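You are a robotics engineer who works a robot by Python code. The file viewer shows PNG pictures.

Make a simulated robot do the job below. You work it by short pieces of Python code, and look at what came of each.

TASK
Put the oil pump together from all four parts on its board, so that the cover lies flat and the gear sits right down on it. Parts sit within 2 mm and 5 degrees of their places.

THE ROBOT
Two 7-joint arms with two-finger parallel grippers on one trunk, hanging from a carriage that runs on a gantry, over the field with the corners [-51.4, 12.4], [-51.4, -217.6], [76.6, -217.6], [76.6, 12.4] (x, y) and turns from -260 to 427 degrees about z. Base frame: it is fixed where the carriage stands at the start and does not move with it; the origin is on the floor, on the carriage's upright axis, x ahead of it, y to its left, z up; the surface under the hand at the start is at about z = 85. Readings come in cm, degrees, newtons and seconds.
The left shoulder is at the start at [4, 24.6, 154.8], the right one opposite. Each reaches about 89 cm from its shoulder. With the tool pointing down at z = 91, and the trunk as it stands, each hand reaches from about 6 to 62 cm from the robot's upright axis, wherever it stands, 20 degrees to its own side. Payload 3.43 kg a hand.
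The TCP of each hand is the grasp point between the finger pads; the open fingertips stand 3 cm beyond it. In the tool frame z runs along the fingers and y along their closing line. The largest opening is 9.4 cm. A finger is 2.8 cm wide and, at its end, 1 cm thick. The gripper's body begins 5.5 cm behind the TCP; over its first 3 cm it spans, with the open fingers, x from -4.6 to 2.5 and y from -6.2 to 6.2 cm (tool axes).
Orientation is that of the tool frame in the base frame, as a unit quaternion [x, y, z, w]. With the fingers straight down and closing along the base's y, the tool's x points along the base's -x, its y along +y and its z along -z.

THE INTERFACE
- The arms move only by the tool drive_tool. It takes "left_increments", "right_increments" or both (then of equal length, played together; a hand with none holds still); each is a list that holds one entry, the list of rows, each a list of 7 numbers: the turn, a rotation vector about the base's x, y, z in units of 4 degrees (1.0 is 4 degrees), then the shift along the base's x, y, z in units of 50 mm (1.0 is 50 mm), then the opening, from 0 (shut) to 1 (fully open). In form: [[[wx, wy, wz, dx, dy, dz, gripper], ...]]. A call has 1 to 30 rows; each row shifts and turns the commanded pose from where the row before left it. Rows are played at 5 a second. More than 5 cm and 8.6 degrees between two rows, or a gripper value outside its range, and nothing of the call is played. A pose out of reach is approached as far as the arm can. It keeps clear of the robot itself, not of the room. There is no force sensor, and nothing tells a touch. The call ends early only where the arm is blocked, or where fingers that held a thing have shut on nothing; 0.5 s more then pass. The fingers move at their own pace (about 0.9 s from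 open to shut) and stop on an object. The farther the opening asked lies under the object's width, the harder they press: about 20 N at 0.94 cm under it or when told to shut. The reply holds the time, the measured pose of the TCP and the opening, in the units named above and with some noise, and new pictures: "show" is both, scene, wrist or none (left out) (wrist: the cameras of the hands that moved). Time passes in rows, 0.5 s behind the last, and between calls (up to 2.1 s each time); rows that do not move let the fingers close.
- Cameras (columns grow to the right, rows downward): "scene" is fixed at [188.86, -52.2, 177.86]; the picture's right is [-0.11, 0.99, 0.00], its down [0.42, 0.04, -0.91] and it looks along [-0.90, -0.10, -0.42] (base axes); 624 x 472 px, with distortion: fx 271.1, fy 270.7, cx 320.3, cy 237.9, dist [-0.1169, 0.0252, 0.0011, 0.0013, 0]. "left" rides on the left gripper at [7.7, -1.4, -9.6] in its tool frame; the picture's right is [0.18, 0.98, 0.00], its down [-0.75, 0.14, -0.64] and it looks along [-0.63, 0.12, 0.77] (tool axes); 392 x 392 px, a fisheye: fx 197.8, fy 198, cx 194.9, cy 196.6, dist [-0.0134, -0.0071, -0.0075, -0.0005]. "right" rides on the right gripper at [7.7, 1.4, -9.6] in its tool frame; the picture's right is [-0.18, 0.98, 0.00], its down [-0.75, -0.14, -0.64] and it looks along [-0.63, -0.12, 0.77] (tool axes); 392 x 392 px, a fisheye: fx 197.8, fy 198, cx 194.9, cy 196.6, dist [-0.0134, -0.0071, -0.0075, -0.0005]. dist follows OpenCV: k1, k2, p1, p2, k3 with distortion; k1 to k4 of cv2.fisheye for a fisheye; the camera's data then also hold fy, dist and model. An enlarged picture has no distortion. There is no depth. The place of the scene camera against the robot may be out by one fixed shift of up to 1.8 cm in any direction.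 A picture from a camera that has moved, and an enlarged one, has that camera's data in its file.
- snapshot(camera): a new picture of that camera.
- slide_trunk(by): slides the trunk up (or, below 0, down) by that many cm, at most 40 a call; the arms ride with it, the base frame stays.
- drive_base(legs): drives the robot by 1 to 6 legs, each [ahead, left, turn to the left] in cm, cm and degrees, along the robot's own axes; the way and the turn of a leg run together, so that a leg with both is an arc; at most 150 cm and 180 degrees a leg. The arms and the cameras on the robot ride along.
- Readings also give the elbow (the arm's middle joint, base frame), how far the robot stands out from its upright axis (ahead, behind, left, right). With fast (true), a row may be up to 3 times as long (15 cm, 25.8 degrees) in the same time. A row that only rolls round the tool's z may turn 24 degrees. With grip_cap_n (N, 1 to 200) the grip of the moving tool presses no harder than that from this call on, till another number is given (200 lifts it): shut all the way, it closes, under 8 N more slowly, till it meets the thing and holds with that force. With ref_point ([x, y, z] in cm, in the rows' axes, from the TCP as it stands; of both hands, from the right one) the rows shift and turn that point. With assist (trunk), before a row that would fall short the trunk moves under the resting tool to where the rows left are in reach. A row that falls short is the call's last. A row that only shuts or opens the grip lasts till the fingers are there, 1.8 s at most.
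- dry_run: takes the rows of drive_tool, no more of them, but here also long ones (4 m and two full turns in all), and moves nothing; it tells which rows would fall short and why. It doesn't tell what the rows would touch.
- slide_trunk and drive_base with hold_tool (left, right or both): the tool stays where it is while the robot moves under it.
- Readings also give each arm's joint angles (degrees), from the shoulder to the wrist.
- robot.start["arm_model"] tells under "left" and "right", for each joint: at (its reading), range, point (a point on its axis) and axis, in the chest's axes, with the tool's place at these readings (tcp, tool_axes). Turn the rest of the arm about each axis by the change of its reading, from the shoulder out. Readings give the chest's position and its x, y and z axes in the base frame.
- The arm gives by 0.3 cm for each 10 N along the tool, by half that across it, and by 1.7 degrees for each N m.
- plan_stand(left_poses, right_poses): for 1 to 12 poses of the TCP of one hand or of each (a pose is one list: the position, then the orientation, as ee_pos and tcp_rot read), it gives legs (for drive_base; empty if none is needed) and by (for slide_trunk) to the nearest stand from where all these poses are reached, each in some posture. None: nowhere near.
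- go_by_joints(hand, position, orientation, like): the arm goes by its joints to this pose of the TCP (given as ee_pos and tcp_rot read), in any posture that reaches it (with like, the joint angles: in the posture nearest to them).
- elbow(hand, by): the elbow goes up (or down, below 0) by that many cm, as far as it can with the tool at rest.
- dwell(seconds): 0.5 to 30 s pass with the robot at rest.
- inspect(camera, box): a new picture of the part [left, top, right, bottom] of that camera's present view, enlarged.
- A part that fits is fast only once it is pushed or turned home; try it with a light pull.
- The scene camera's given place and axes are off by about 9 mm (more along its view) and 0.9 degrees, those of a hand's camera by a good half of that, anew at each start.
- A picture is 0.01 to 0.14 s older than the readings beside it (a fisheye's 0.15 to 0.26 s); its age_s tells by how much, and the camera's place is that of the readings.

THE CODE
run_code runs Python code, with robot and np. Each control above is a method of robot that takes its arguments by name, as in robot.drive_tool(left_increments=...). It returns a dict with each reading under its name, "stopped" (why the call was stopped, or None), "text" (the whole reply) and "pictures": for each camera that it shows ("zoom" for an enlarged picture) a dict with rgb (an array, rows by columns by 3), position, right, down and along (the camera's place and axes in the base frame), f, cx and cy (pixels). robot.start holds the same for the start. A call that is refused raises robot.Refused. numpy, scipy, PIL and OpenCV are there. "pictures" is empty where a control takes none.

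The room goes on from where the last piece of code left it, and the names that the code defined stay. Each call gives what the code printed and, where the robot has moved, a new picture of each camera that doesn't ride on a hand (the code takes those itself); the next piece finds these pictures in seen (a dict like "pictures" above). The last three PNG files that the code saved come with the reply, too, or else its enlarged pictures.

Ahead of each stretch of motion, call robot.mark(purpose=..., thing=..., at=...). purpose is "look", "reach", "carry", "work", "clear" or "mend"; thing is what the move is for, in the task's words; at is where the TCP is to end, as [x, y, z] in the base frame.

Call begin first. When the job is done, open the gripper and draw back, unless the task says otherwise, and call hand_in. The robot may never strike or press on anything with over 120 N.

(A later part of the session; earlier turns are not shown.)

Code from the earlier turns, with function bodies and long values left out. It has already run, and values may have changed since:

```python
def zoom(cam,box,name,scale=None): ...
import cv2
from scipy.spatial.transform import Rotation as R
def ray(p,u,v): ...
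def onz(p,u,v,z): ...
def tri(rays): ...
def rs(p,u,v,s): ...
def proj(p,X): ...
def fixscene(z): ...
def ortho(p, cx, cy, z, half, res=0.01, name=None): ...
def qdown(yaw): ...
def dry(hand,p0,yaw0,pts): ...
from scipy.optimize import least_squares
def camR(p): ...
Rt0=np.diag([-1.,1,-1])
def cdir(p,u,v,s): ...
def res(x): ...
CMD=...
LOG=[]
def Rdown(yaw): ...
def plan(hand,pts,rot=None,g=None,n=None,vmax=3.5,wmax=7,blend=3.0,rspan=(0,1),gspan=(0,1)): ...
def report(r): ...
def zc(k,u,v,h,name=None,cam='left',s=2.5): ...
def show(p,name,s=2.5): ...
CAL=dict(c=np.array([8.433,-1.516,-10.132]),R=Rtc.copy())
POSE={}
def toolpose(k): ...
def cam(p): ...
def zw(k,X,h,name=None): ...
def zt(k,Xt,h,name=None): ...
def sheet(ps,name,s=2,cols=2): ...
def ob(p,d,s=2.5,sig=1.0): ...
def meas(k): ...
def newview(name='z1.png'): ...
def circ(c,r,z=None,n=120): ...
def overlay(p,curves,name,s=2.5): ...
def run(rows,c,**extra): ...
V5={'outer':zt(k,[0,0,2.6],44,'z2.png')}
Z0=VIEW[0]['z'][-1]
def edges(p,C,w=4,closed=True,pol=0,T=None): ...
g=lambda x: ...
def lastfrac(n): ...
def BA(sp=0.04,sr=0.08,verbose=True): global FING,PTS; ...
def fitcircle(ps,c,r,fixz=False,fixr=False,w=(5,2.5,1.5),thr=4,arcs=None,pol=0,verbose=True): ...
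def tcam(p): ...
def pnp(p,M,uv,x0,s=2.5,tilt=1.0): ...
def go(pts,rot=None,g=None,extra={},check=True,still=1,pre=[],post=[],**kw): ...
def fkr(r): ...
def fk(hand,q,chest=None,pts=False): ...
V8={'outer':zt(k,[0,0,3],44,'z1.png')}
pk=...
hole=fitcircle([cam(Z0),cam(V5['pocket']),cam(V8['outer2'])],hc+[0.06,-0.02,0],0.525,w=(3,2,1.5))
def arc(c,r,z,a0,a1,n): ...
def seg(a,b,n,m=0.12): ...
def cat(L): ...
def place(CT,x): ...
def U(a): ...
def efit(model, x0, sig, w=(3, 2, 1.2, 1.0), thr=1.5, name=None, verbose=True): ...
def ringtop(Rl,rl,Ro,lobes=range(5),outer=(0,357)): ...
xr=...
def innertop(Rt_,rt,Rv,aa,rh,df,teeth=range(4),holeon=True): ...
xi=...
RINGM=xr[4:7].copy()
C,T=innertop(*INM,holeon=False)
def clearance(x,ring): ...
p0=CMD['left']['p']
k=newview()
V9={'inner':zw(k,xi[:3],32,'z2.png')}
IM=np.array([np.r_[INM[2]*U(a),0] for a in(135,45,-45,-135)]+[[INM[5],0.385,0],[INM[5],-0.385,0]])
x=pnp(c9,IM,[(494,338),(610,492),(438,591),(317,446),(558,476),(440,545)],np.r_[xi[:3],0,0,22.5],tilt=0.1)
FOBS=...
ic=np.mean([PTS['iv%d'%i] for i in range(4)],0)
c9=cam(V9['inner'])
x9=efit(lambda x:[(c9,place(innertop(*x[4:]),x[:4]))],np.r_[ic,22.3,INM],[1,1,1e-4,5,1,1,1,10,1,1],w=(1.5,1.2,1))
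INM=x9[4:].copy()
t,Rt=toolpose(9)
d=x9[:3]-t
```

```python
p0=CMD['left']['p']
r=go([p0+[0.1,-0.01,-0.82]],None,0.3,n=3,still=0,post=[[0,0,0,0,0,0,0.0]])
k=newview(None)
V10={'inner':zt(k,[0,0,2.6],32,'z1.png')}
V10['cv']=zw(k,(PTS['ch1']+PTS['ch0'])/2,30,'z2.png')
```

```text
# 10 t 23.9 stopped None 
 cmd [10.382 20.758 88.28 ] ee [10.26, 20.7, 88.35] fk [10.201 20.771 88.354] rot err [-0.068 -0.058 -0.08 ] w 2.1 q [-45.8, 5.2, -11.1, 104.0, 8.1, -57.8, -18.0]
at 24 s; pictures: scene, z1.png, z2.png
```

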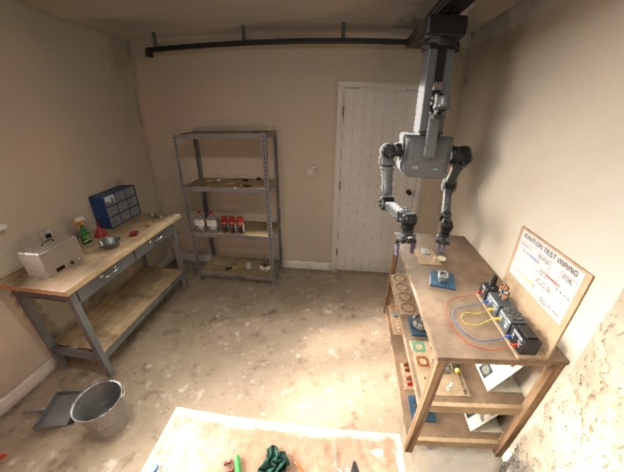

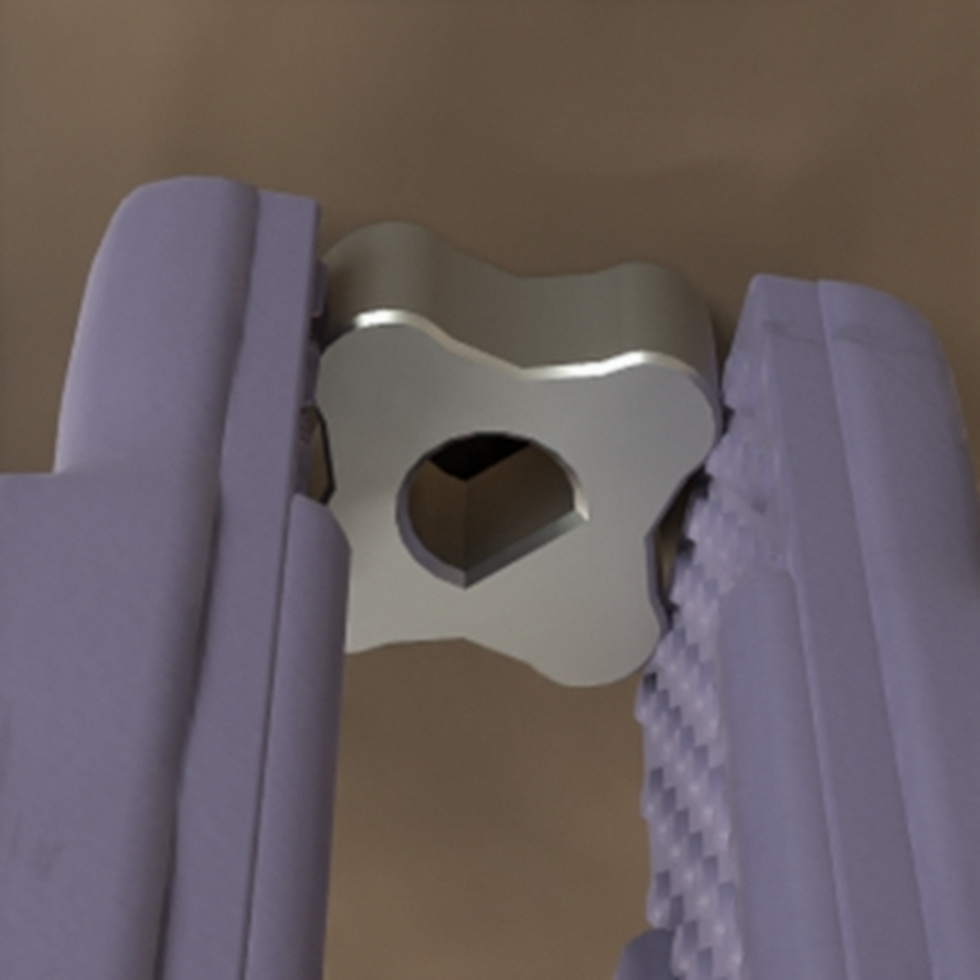

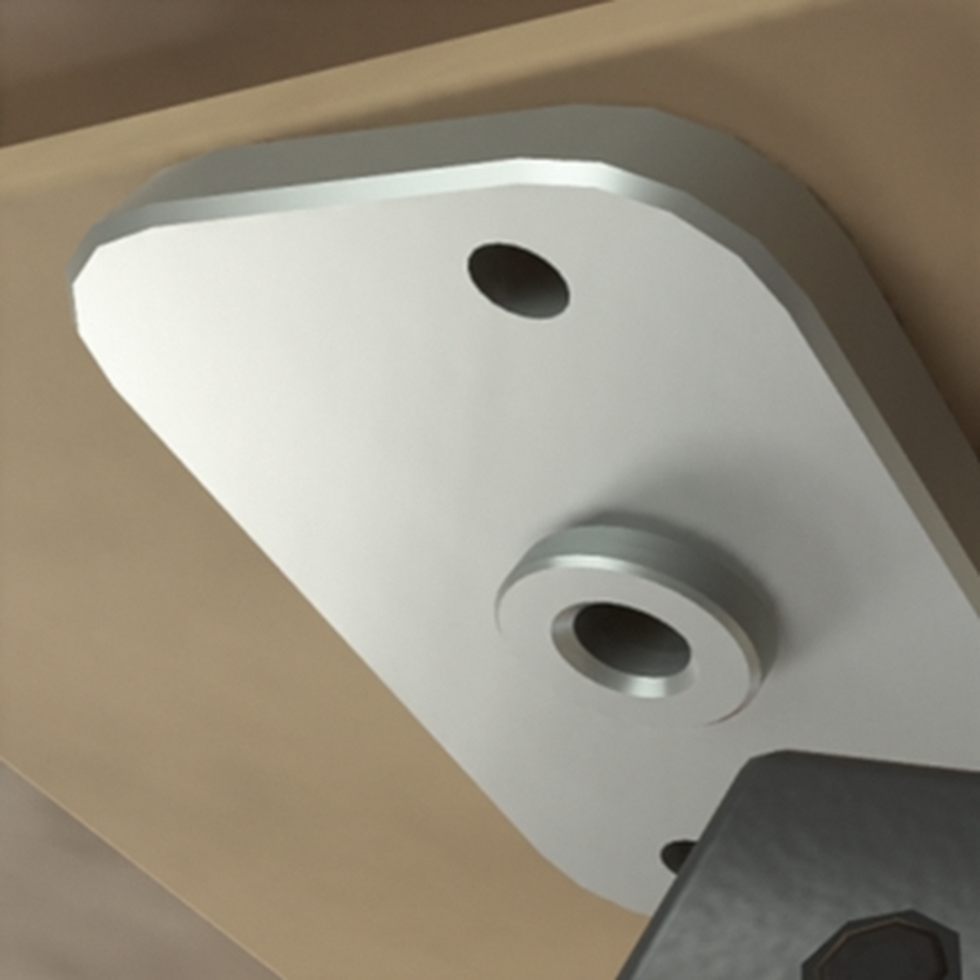

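```python
ob(V10['cv'],dict(ch1=(519,281),ch0=(623,649)))
FOBS+=[(10,1,-1,cdir(V10['inner'],320,199,2.5)),(10,1,1,cdir(V10['inner'],754,273,2.5))]
BA(sp=0.06)
def innervis():
    C,T=innertop(*INM);Q=R.from_euler('z',45,degrees=True).apply(C)
    m=(Q[:,1]>-0.55)|((Q[:,0]<0)&(Q[:,1]>-0.95));m&=Q[:,1]<1.0
    return C[m],T[m]
IV=innervis()
tc=tcam(V10['inner'])
x=pnp(tc,IM,[(524,381),(645,537),(464,638),(337,489),(589,519),(466,589)],[0,0,-2.5,0,0,45],tilt=0.1)
inh=efit(lambda x:[(tc,place(IV,x[:4]))],np.r_[x[:3],x[5]],[1,1,1,5],w=(1.5,1.2,1))
def refit_body():
    global pk,hole
    pk=fitcircle([cam(Z0),cam(V5['pocket']),cam(V8['outer'])],PTS['pin1']+[46.624-43.901,11.027-12.647,-0.677],2.173,arcs=[None,[(25,290)],[(-120,100)]],w=(3,2,1.5))
    hole=fitcircle([cam(Z0),cam(V5['pocket']),cam(V8['outer2'])],pk[:3]+[0.229,-0.062,-1],0.525,w=(3,2,1.5))
refit_body()
yaw=76-inh[3]
tg=np.r_[hole[:2]+[-0.02,-0.02],pk[2]+1.0+0.6]-R.from_euler('z',yaw,degrees=True).apply(inh[:3]);print(tg,yaw)
p0=CMD['left']['p']
robot.mark(purpose='carry',thing='inner rotor into the outer rotor',at=[float(tg[0]),float(tg[1]),93.15])
r=go([[p0[0],p0[1],98],[tg[0],tg[1],98.5],tg],yaw,None,blend=4,rspan=(0.1,0.88),still=2)
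k=newview(None)
V11={'inner':zt(k,[0,0,3.2],32,'z1.png')}
V11['wide']=zt(k,[0,0,3.8],54,'z2.png')
V11['blk']=zw(k,[42.5,12,88.5],36,'z3.png')
V11['pin1']=zw(k,PTS['pin1'],32);V11['pin2']=zw(k,PTS['pin2'],32)
```

```text
cam [  8.51   -1.558 -10.32   -0.098   0.118  -0.044   1.374   0.066] 
 sd [0.061 0.027 0.086 0.081 0.113 0.06  0.01  0.019]
[[ 0.    -0.01   0.01  -0.024  0.039  0.016 -0.024 -0.033 -0.   ]
 [ 1.    -0.022  0.038 -0.057  0.017 -0.    -0.023  0.005 -0.053]
 [ 2.    -0.024 -0.039  0.008 -0.014 -0.004  0.052  0.017 -0.266]
 [ 3.    -0.007 -0.047 -0.023  0.002  0.008  0.008 -0.    -0.369]
 [ 4.    -0.025  0.001 -0.094 -0.04   0.02   0.011  0.006 -0.   ]
 [ 5.    -0.029 -0.019  0.007 -0.006  0.01   0.05  -0.     0.253]
 [ 6.     0.09   0.019  0.072 -0.018 -0.018  0.037 -0.     0.   ]
 [ 7.    -0.012 -0.05   0.057 -0.004 -0.007 -0.023 -0.     0.   ]
 [ 8.    -0.037  0.031 -0.082  0.017  0.026 -0.04  -0.016  0.   ]
 [ 9.     0.09   0.093  0.1    0.017 -0.011 -0.022  0.003  0.   ]
 [10.     0.017 -0.025  0.035 -0.012  0.002  0.009  0.018 -0.   ]]
res rms 0.5790042166359606 [('f', 2.7), ('f', 1.6), (('h3', 5), 1.6), (('h0', 5), 1.5), (('iv3', 1), 1.4), (('iv3', 2), 1.3)]
pnp [ 0.033  0.018 -2.545 -0.043 -0.    44.729] rms 0.44
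fit [-0.022 -0.    -2.46  44.828] 
  sd [0.006 0.001 0.008 0.067] n 130 / 135 med 0.108
circle [46.63  11.007 90.021  2.18 ] n 275 med 0.19926020091255692
circle [46.861 10.945 89.018  0.529] n 351 med 0.11077229547931451
[46.86  10.937 94.08 ] 31.171513139850163
# 11 t 28.8 stopped None 
 cmd [46.86  10.937 94.08 ] ee [46.88, 10.87, 94.01] fk [46.786 11.005 94.014] rot err [ 0.086 -0.183 -0.162] w 2.08 q [11.5, -10.3, -15.0, 65.6, 33.1, -77.3, 15.4]
at 29 s; pictures: scene, z1.png, z2.png, z3.png
```

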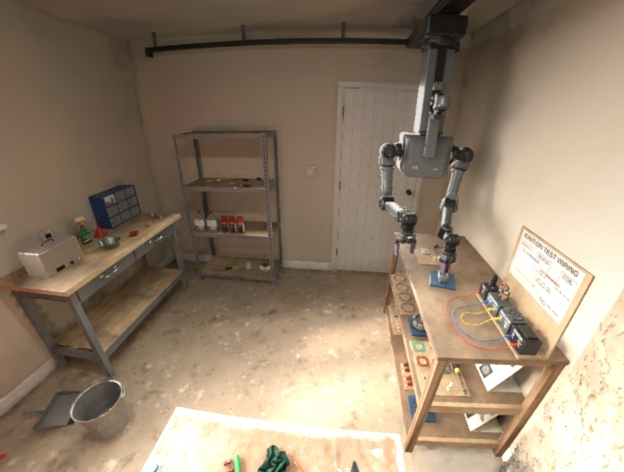

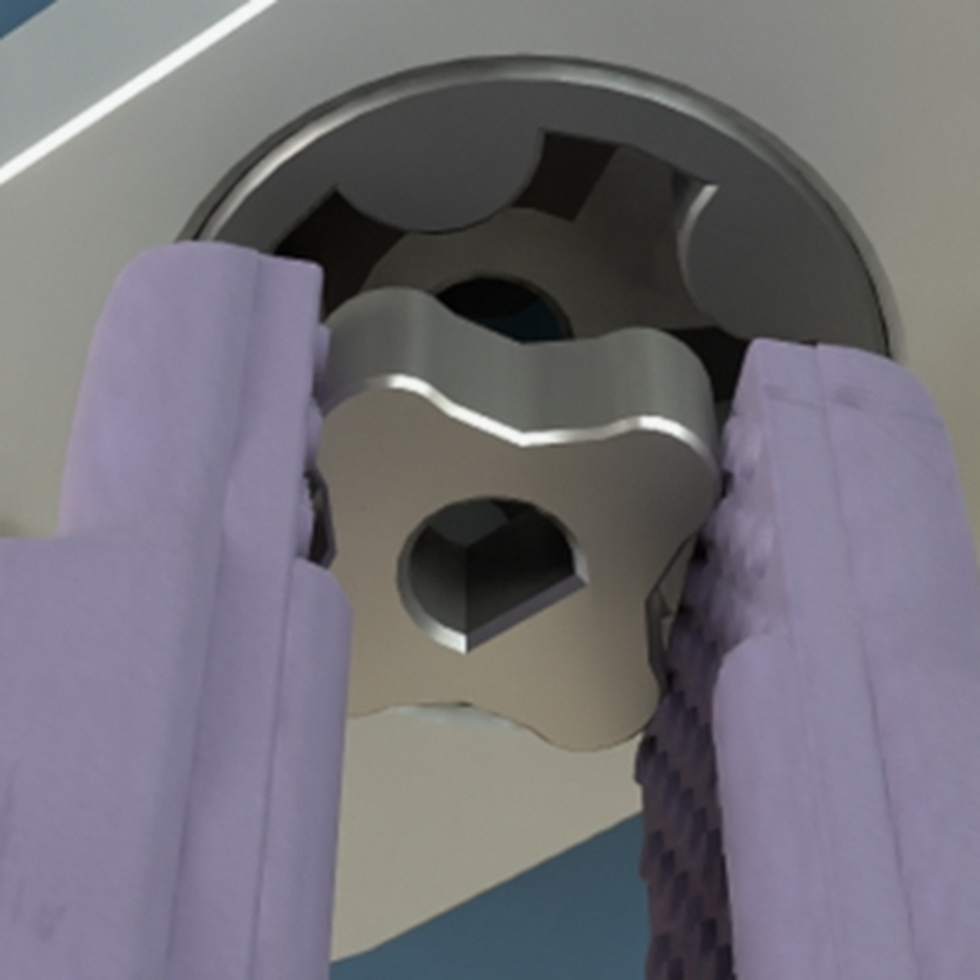

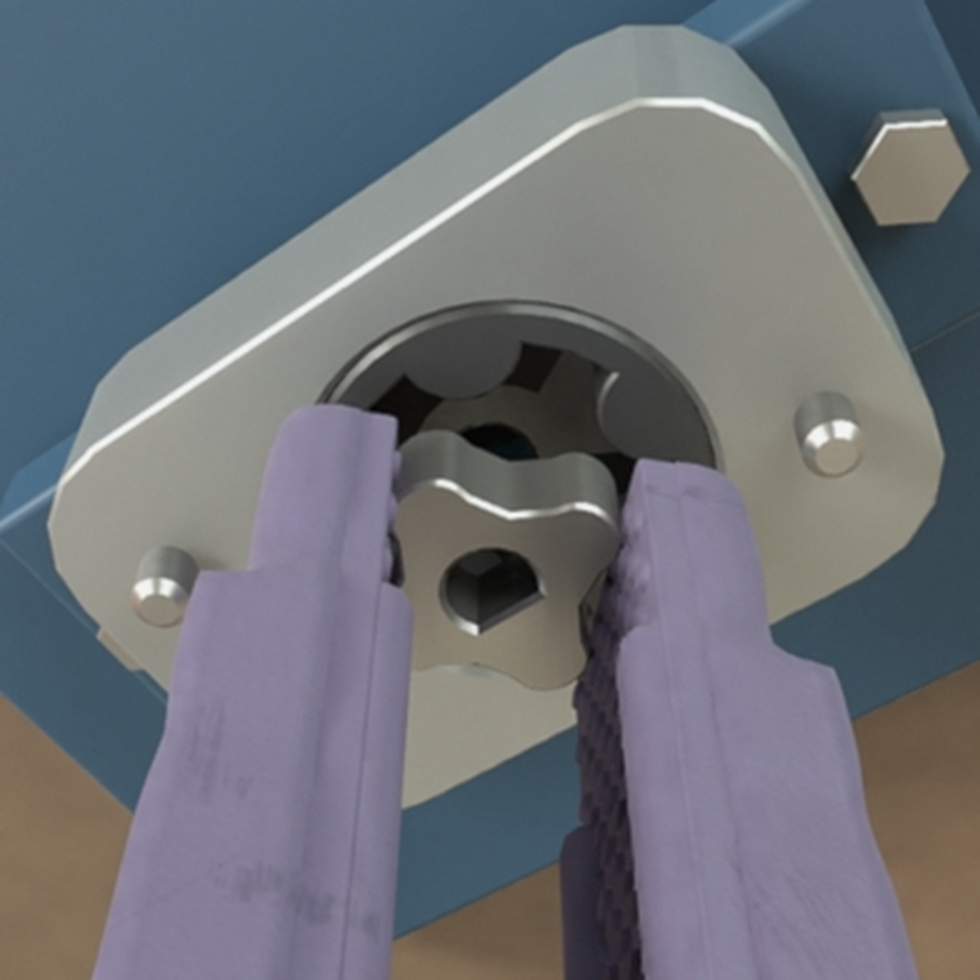

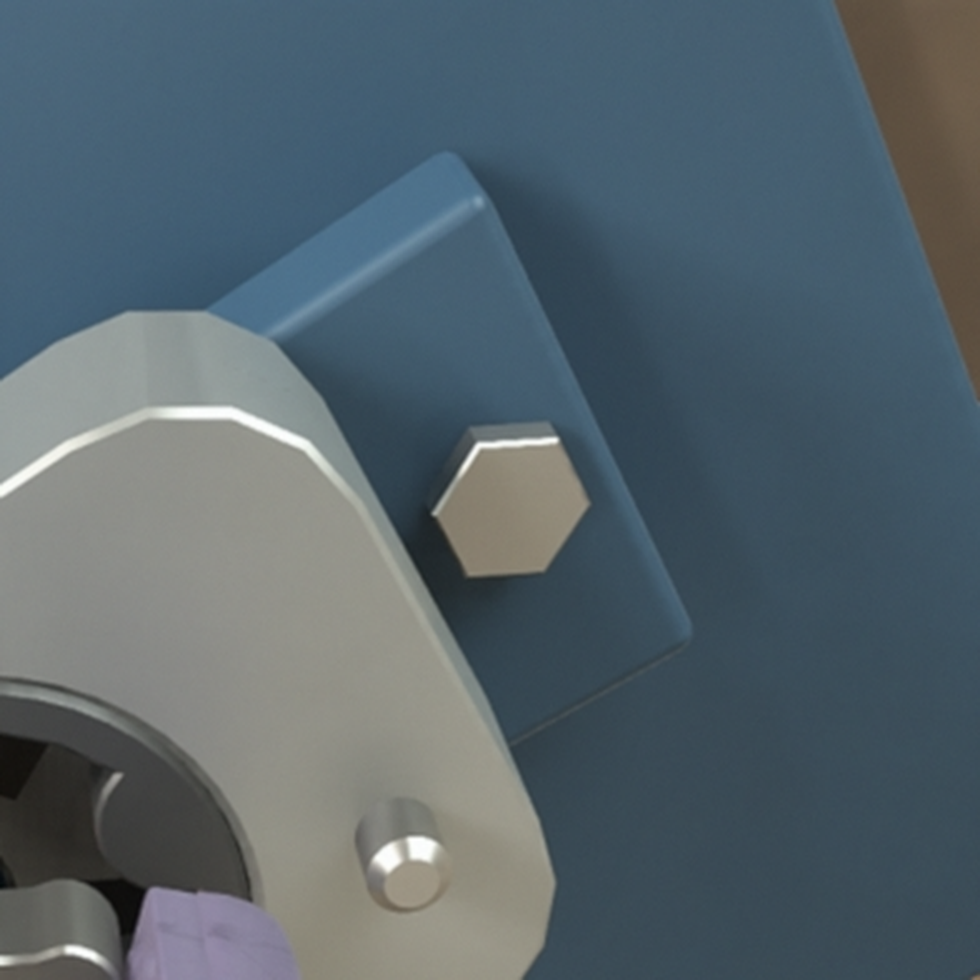

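```python
def pinobs(p,name,r=0.18,g=None):
    # centre of a dowel's flat top, by a circle fit
    c=cam(p);X=PTS[name].copy()
    if g is not None: X=onz(c,(g[0]+.5)/2.5-.5,(g[1]+.5)/2.5-.5,X[2])
    x=fitcircle([c],X,r,fixz=True,w=(2,1.5,1.2),thr=2,verbose=False)
    uv=(proj(c,x[:3])[0]+.5)*2.5-.5;print(name,uv,x[3]);return tuple(uv)
ob(V11['wide'],dict(pin1=pinobs(V11['wide'],'pin1',g=(834,457)),pin2=pinobs(V11['wide'],'pin2',g=(158,610))))
ob(V11['blk'],dict(bolt=(511,510),pin1=(408,884)))
ob(V11['blk'],dict(h0=(232,419),h1=(303,448),h2=(354,506)),sig=1.5)
ob(V11['inner'],dict(p1=(574,222)))
BA(sp=0.06)
refit_body()
c8=cam(V8['outer2']);c11=cam(V11['inner'])
x8=efit(lambda x:[(c8,place(ringtop(*x[4:7]),x[:4])),(c11,place(ringtop(*x[4:7],lobes=[2,3],outer=(125,260)),x[:4]))],np.r_[pk[0]-0.035,pk[1]-0.028,pk[2]-0.02,22.04,RINGM*1.005],[1,1,1,5,1,1,1],w=(2,1.5,1.2,1),name='z1.png')
print('ring-pocket',x8[:3]-pk[:3])
t,Rt=toolpose(11)
x11=efit(lambda x:[(c11,place(IV,x[:4]))],np.r_[t+Rt@Rt0@inh[:3],76],[1,1,1,5],w=(1.5,1.2,1),name='z2.png')
print('in hand',Rt0@Rt.T@(x11[:3]-t),inh)
t10,R10=toolpose(10);ic=np.mean([PTS['iv%d'%i] for i in range(4)],0);print('by table height',Rt0@R10.T@(ic-t10))
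print('inner-hole',x11[:3]-hole[:3],'inner-ring',x11[:3]-x8[:3],clearance([x11[0],x11[1],x11[3]],x8))
```

```text
pin1 [835.728 455.477] 0.19074826779850548
pin2 [158.868 611.09 ] 0.20795013631906964
cam [  8.542  -1.567 -10.358  -0.111   0.094  -0.043   1.379   0.074] 
 sd [0.049 0.025 0.069 0.078 0.107 0.059 0.009 0.016]
[[ 0.    -0.012  0.004 -0.021  0.029  0.013 -0.034 -0.022 -0.   ]
 [ 1.    -0.026  0.039 -0.047  0.014 -0.004 -0.023  0.011 -0.038]
 [ 2.    -0.024 -0.043  0.014 -0.012 -0.005  0.053  0.019 -0.264]
 [ 3.    -0.004 -0.051 -0.023  0.003  0.008  0.008  0.    -0.36 ]
 [ 4.    -0.022 -0.001 -0.089 -0.039  0.019  0.009  0.003  0.   ]
 [ 5.    -0.039 -0.003  0.024 -0.009 -0.009  0.044 -0.     0.273]
 [ 6.     0.085  0.027  0.09  -0.013 -0.015  0.041 -0.     0.   ]
 [ 7.    -0.013 -0.043  0.071 -0.001  0.002 -0.019  0.    -0.   ]
 [ 8.    -0.037  0.038 -0.068  0.019  0.041 -0.037 -0.017  0.   ]
 [ 9.     0.096  0.098  0.102  0.017 -0.011 -0.021 -0.001 -0.   ]
 [10.     0.023 -0.021  0.036 -0.012  0.002  0.011  0.011 -0.   ]
 [11.     0.006 -0.028 -0.077  0.008  0.002 -0.001  0.    -0.   ]]
res rms 0.6185542904522175 [('f', 2.7), (('h0', 5), 2.5), (('h3', 5), 1.7), ('f', 1.5), (('pin1', 11), 1.5), (('pin2', 11), 1.4)]
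circle [46.586 11.032 90.102  2.178] n 275 med 0.19995378520915802
circle [46.818 10.968 89.099  0.528] n 351 med 0.18859077008591218
fit [46.551 11.    90.087 21.96   1.747  0.563  1.995] 
  sd [0.001 0.001 0.002 0.037 0.003 0.002 0.001] n 246 / 290 med 0.189
ring-pocket [-0.034 -0.031 -0.015]
fit [46.761 10.954 91.522 76.092] 
  sd [0.004 0.004 0.009 0.07 ] n 120 / 135 med 0.1
in hand [-0.047 -0.003 -2.415] [-0.022 -0.    -2.46  44.828]
by table height [ 0.008  0.022 -2.51 ]
inner-hole [-0.058 -0.014  2.423] inner-ring [ 0.209 -0.046  1.435] [0.113 0.104 0.092 0.116 0.13  0.16 ]
at 29 s; pictures: z1.png, z2.png
```

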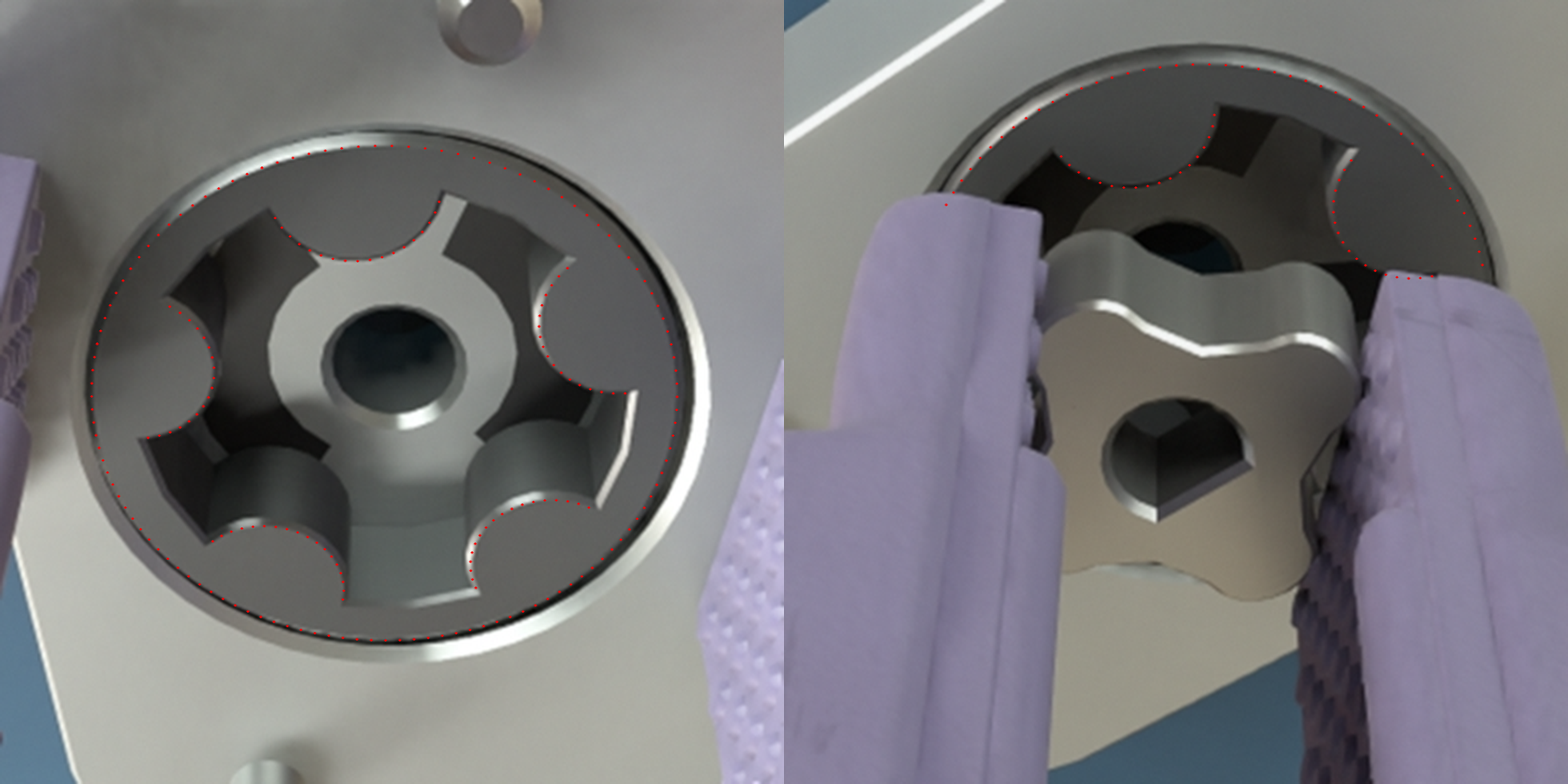

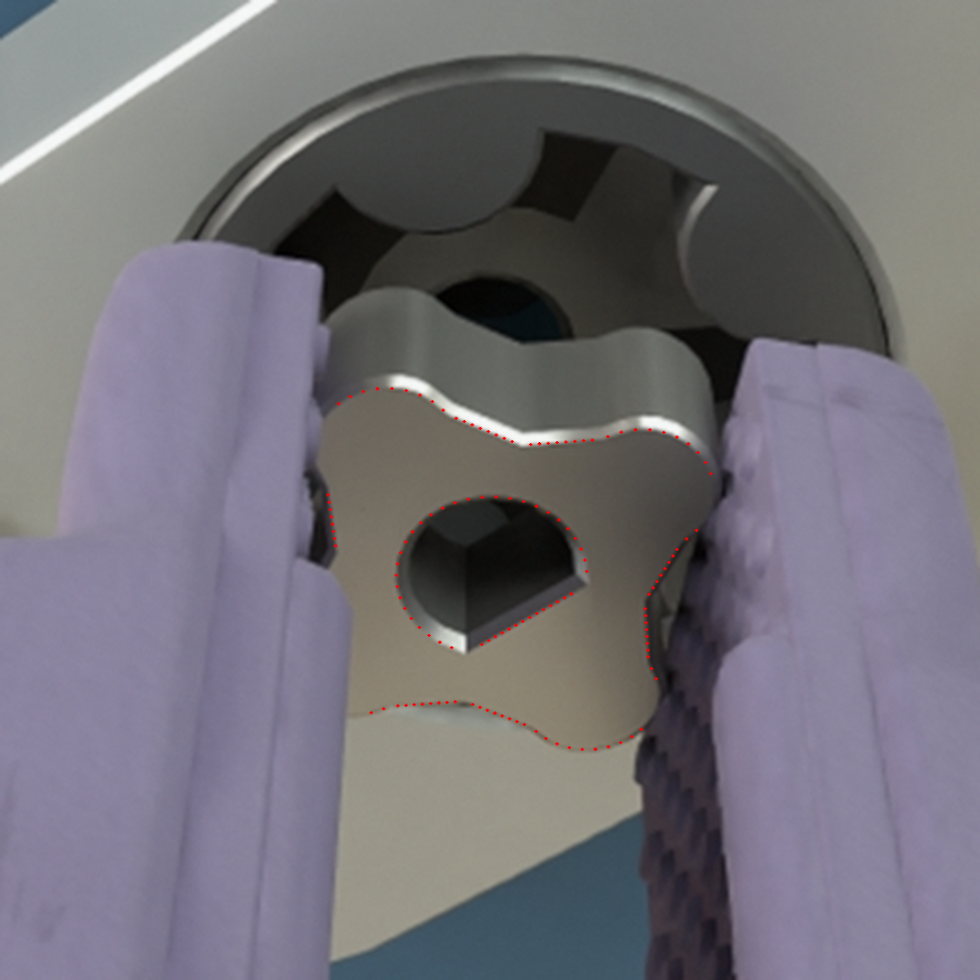

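```python
RINGM=x8[4:7].copy()
p0=CMD['left']['p']
r=go([p0+[0.01,-0.025,-0.78]],n=5,still=1)
k=newview(None)
V12={'inner':zt(k,[0,0,3.2],32,'z1.png')}
V12['wide']=zt(k,[0,0,3.8],58,'z2.png')
V12['blk']=zw(k,[42.5,12,88.5],36,'z3.png')
```

```text
# 12 t 30.1 stopped None 
 cmd [46.87  10.912 93.3  ] ee [46.73, 10.87, 93.42] fk [46.845 10.968 93.345] rot err [ 0.093 -0.132 -0.089] w 2.08 q [11.5, -9.3, -15.2, 64.9, 27.2, -77.0, 21.3]
at 30 s; pictures: scene, z1.png, z2.png, z3.png
```

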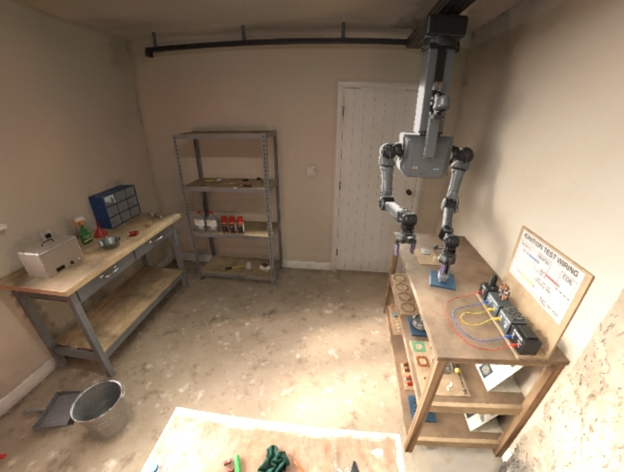

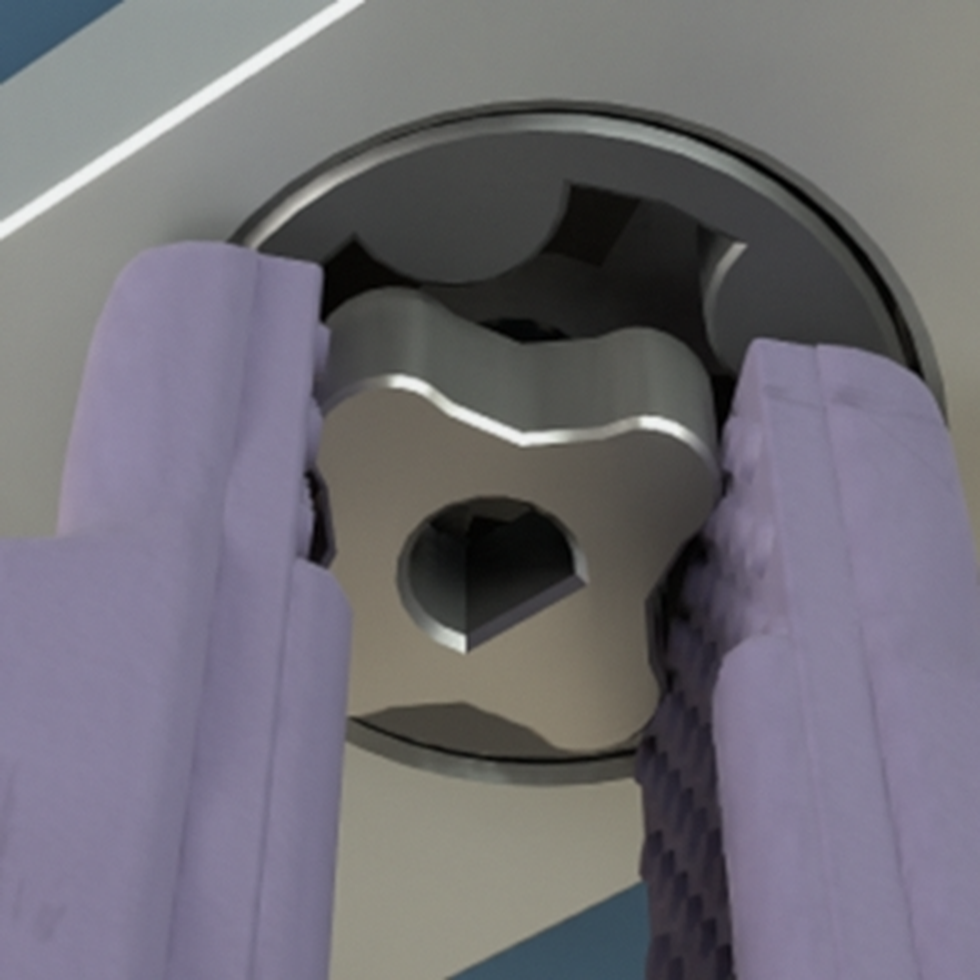

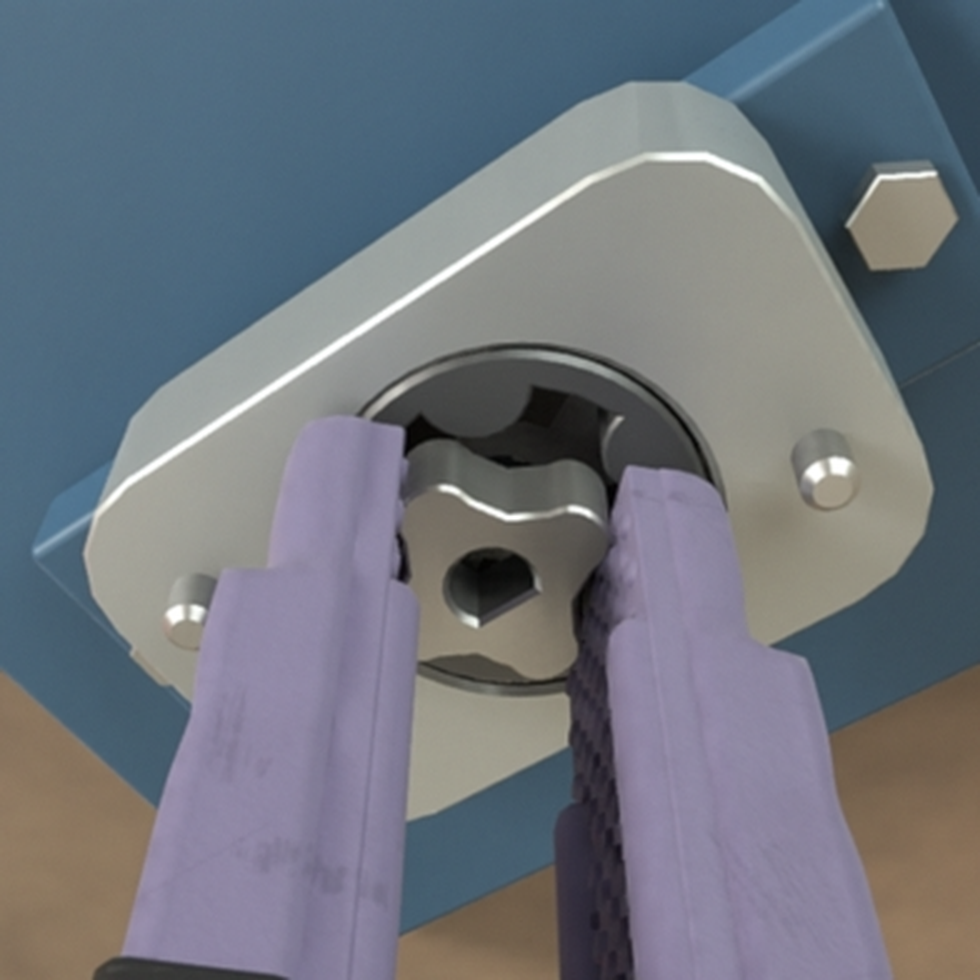

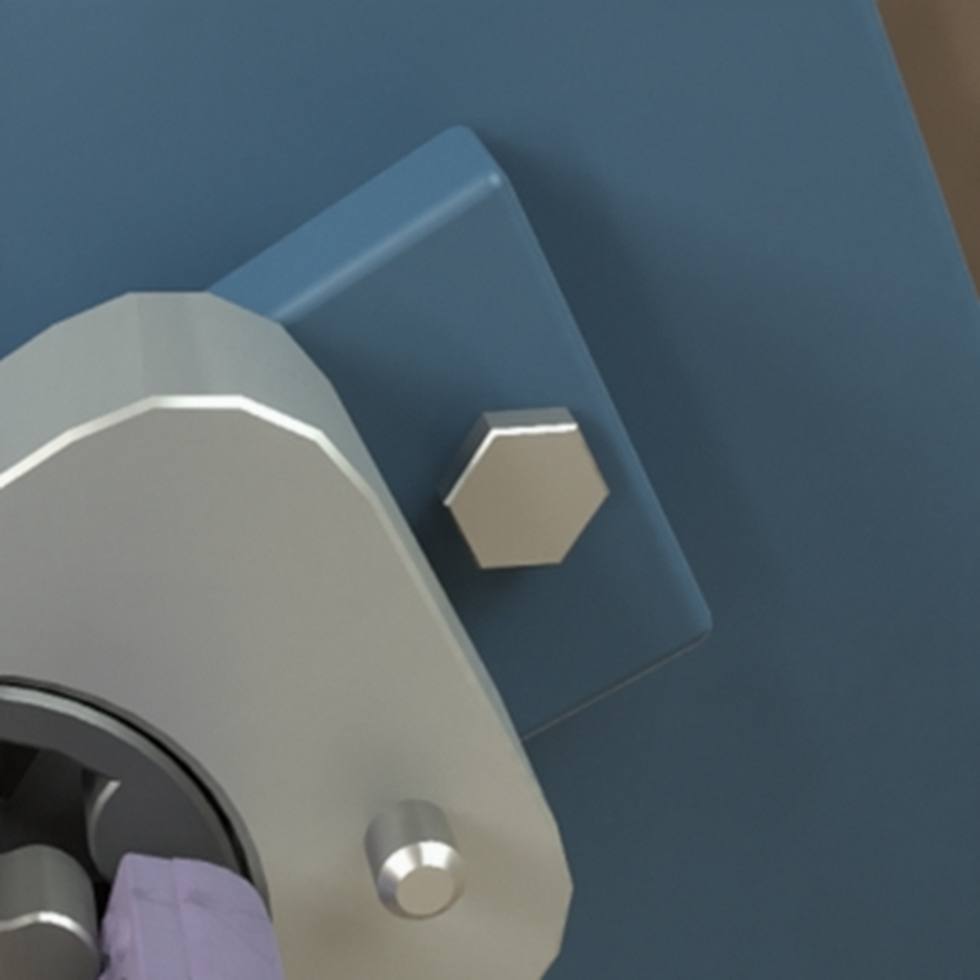

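```python
ob(V12['wide'],dict(pin1=(831,491),pin2=(187,633)))
ob(V12['blk'],dict(bolt=(527,499),pin1=(424,890)))
ob(V12['blk'],dict(h0=(241,408),h1=(315,440),h2=(368,499)),sig=1.5)
ob(V12['inner'],dict(p1=(599,267)))
ob(V12['blk'],dict(hm=(152,408)),sig=1.5);ob(V11['blk'],dict(hm=(148,419)),sig=1.5)
BA(sp=0.06)
refit_body()
c12=cam(V12['inner'])
xr12=efit(lambda x:[(c12,place(ringtop(*RINGM,lobes=[3],outer=(140,260)),x[:4])),(c12,place(arc(RINGM[0]*U(144),RINGM[1],0,144+110,144+190,12),x[:4]))],np.r_[pk[0]+0.04,pk[1]-0.03,pk[2]-0.015,22],[1,1,1e-3,5],w=(3,2,1.5,1.2,1),name='z1.png')
print('ring-pocket',xr12[:3]-pk[:3])
t,Rt=toolpose(12);x12=t+Rt@Rt0@np.array([-0.005,0.005,-2.48])
print(t,'inner-hole',x12-hole[:3],'inner-ring',x12-xr12[:3],clearance([x12[0],x12[1],76.1],xr12))
RV12=zc(12,340,160,24,'z3.png',cam='right')
```

```text
cam [  8.56   -1.568 -10.379  -0.108   0.082  -0.039   1.382   0.079] 
 sd [0.045 0.025 0.064 0.076 0.105 0.059 0.008 0.015]
[[ 0.    -0.017 -0.001 -0.024  0.03   0.018 -0.038 -0.015 -0.   ]
 [ 1.    -0.029  0.04  -0.046  0.016 -0.006 -0.021  0.014 -0.034]
 [ 2.    -0.026 -0.043  0.017 -0.011 -0.005  0.054  0.02  -0.263]
 [ 3.    -0.006 -0.051 -0.022  0.004  0.008  0.008  0.    -0.351]
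 [ 4.    -0.022 -0.001 -0.085 -0.038  0.018  0.009  0.002 -0.   ]
 [ 5.    -0.045  0.003  0.029 -0.008 -0.01   0.04  -0.     0.294]
 [ 6.     0.074  0.029  0.096 -0.012 -0.014  0.038 -0.     0.   ]
 [ 7.    -0.023 -0.042  0.077 -0.001  0.003 -0.022  0.     0.   ]
 [ 8.    -0.048  0.04  -0.062  0.019  0.043 -0.041 -0.017  0.   ]
 [ 9.     0.1    0.099  0.103  0.018 -0.011 -0.022 -0.004 -0.   ]
 [10.     0.026 -0.02   0.037 -0.012  0.002  0.012  0.007  0.   ]
 [11.    -0.01  -0.005 -0.065  0.007  0.012 -0.021 -0.     0.   ]
 [12.     0.058 -0.03  -0.029 -0.001 -0.02   0.03  -0.     0.   ]]
res rms 0.6171821369723938 [('f', 2.7), (('h0', 5), 2.6), (('h3', 5), 1.7), (('pin2', 11), 1.5), (('pin1', 11), 1.5), ('f', 1.5)]
circle [46.556 11.041 90.14   2.177] n 275 med 0.20020985649820766
circle [46.788 10.977 89.138  0.528] n 351 med 0.19278764173018542
fit [46.575 10.995 90.125 23.846] 
  sd [0.001 0.002 0.001 0.143] n 46 / 70 med 0.122
ring-pocket [ 0.02  -0.046 -0.015]
[46.902 10.938 93.316] inner-hole [ 0.114 -0.034  1.698] inner-ring [ 0.326 -0.052  0.71 ] [0.064 0.208 0.209 0.187 0.069 0.044]
at 30 s; pictures: z1.png, z3.png
```

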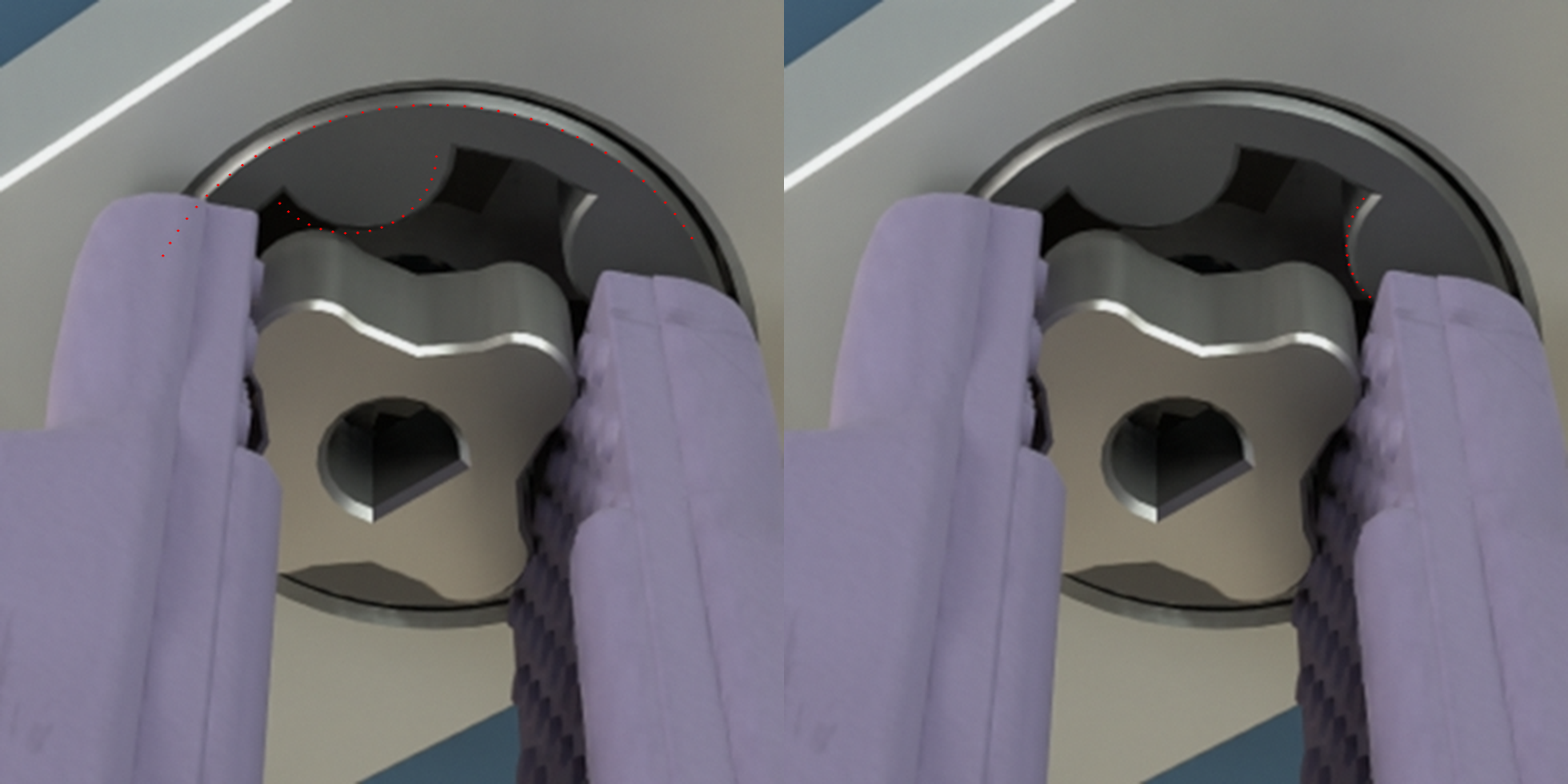

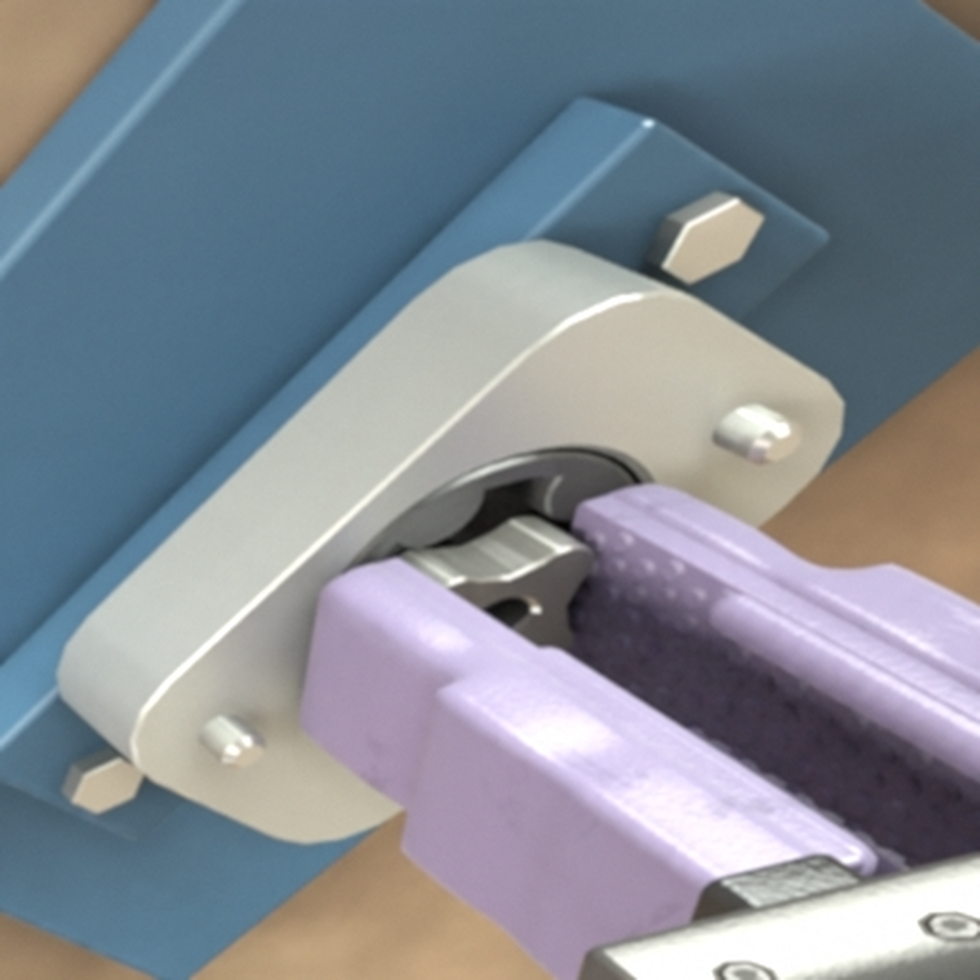

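```python
def track(pa,pb,X,z,half=0.5,res=0.01):
    # where the patch around X (plane z) of picture pa lies in picture pb (pixel at 2.5x)
    ca,cb=cam(pa),cam(pb)
    g=lambda x:cv2.cvtColor(x,cv2.COLOR_RGB2GRAY).astype(np.float32)
    A=g(ortho(ca,X[0],X[1],z,half,res));B=g(ortho(cb,X[0],X[1],z,half+0.3,res))
    m=cv2.matchTemplate(B,A,cv2.TM_CCOEFF_NORMED);i,j=np.unravel_index(m[1:-1,1:-1].argmax(),m[1:-1,1:-1].shape);i+=1;j+=1
    sub=lambda a,b,c:0.5*(a-c)/(a-2*b+c)
    di=i+sub(*m[i-1:i+2,j])-(m.shape[0]-1)/2;dj=j+sub(*m[i,j-1:j+2])-(m.shape[1]-1)/2
    uv=(proj(cb,np.array([X[0]+di*res,X[1]+dj*res,z]))[0]+.5)*2.5-.5
    return tuple(uv),m[i,j]
def locate(k,items,sr=0.1):
    # items: (name, picture a, picture b, half)
    O=[]
    for n,pa,pb,h in items:
        uv,q=track(pa,pb,PTS[n],PTS[n][2],h);print(n,np.round(uv,1),round(float(q),2),end='; ')
        if q>0.75: O.append((PTS[n],cdir(pb,*uv,2.5)))
    t,Rt=fk('left',LOG[k]['r']['left_joint angles'])
    def f(x):
        Rr=R.from_rotvec(x[3:],degrees=True).as_matrix()@Rt;o=[]
        for X,d in O:
            v=CAL['R'].T@(Rr.T@(X-t-x[:3])-CAL['c']);o+=list((v/np.linalg.norm(v)-d)/0.0003)
        return np.r_[o,x[:3]/0.08,x[3:]/sr]
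    s=least_squares(f,np.zeros(6),loss='soft_l1');POSE[k]=(t+s.x[:3],R.from_rotvec(s.x[3:],degrees=True).as_matrix()@Rt)
    print('\npose',POSE[k][0],s.x,'rms',np.sqrt((s.fun**2).mean()).round(2))
p0=CMD['left']['p']
r=go([p0+[-0.115,0.035,-0.04]],n=2,still=1)
k=newview(None)
V13={'inner':zt(k,[0,0,3.2],32,'z1.png')}
V13['wide']=zt(k,[0,0,3.8],58)
V13['blk']=zw(k,[42.5,12,88.5],36)
locate(k,[('pin1',V12['blk'],V13['blk'],0.35),('pin2',V12['wide'],V13['wide'],0.22),('bolt',V12['blk'],V13['blk'],0.7),('h0',V12['blk'],V13['blk'],0.6),('h1',V12['blk'],V13['blk'],0.5)])
t,Rt=toolpose(k);x13=t+Rt@Rt0@np.array([-0.005,0.005,-2.48]);print('inner-hole',x13-hole[:3])
```

```text
# 13 t 30.8 stopped None 
 cmd [46.755 10.947 93.26 ] ee [46.9, 10.9, 93.19] fk [46.798 10.859 93.294] rot err [ 0.029 -0.229 -0.209] w 2.08 q [11.4, -9.4, -15.2, 64.9, 27.2, -76.8, 21.2]
pin1 [402.2 903.5] 0.85; pin2 [179.  649.7] 0.96; bolt [504.4 509.2] 0.97; h0 [216.9 420. ] 0.97; h1 [293.9 451.9] 0.97; 
pose [46.783 10.927 93.161] [-0.015  0.068 -0.133  0.128  0.152  0.189] rms 1.25
inner-hole [-0.009 -0.042  1.543]
at 31 s; pictures: scene, z1.png
```

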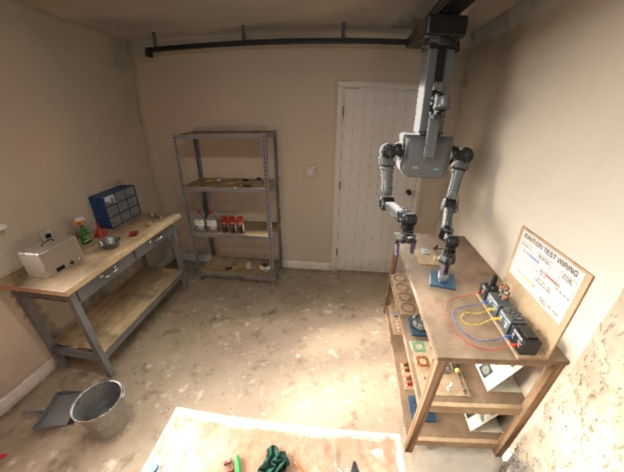

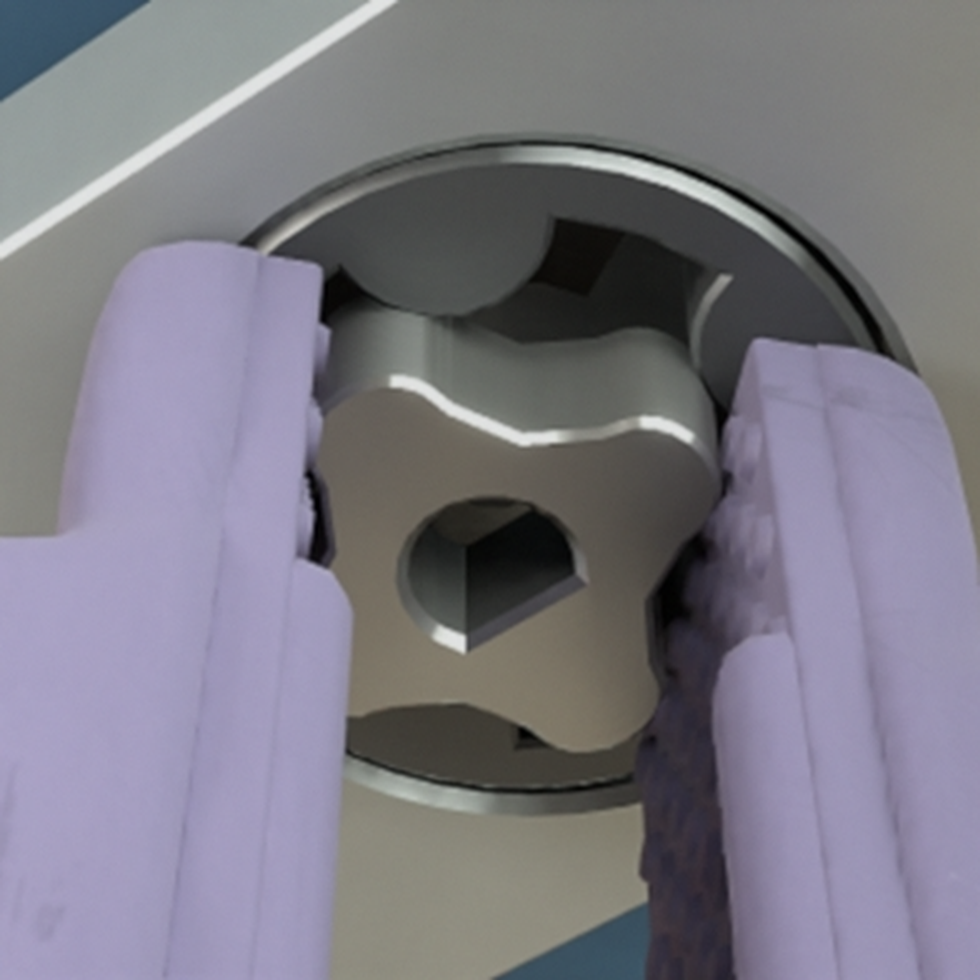

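```python
p0=CMD['left']['p']
robot.mark(purpose='clear',thing='inner rotor',at=[float(x) for x in p0])
r=go([p0+[0,0.03,0.03]],n=1,still=0,post=[[0,0,0,0,0,0,0.28],[0,0,0,0,0,0,0.28]])
k=newview(None)
V14={'inner':zt(k,[0,0,3.2],32,'z1.png')}
V14['wide']=zt(k,[0,0,3.8],58,'z2.png')
V14['blk']=zw(k,[42.5,12,88.5],36)
RV14=zc(k,340,160,24,'z3.png',cam='right')
```

```text
# 14 t 31.7 stopped None 
 cmd [46.755 10.977 93.29 ] ee [46.79, 11.08, 93.38] fk [46.777 10.962 93.373] rot err [ 0.029 -0.214 -0.061] w 2.59 q [11.3, -9.3, -15.2, 65.2, 27.3, -77.0, 21.2]
at 32 s; pictures: scene, z1.png, z2.png, z3.png
```

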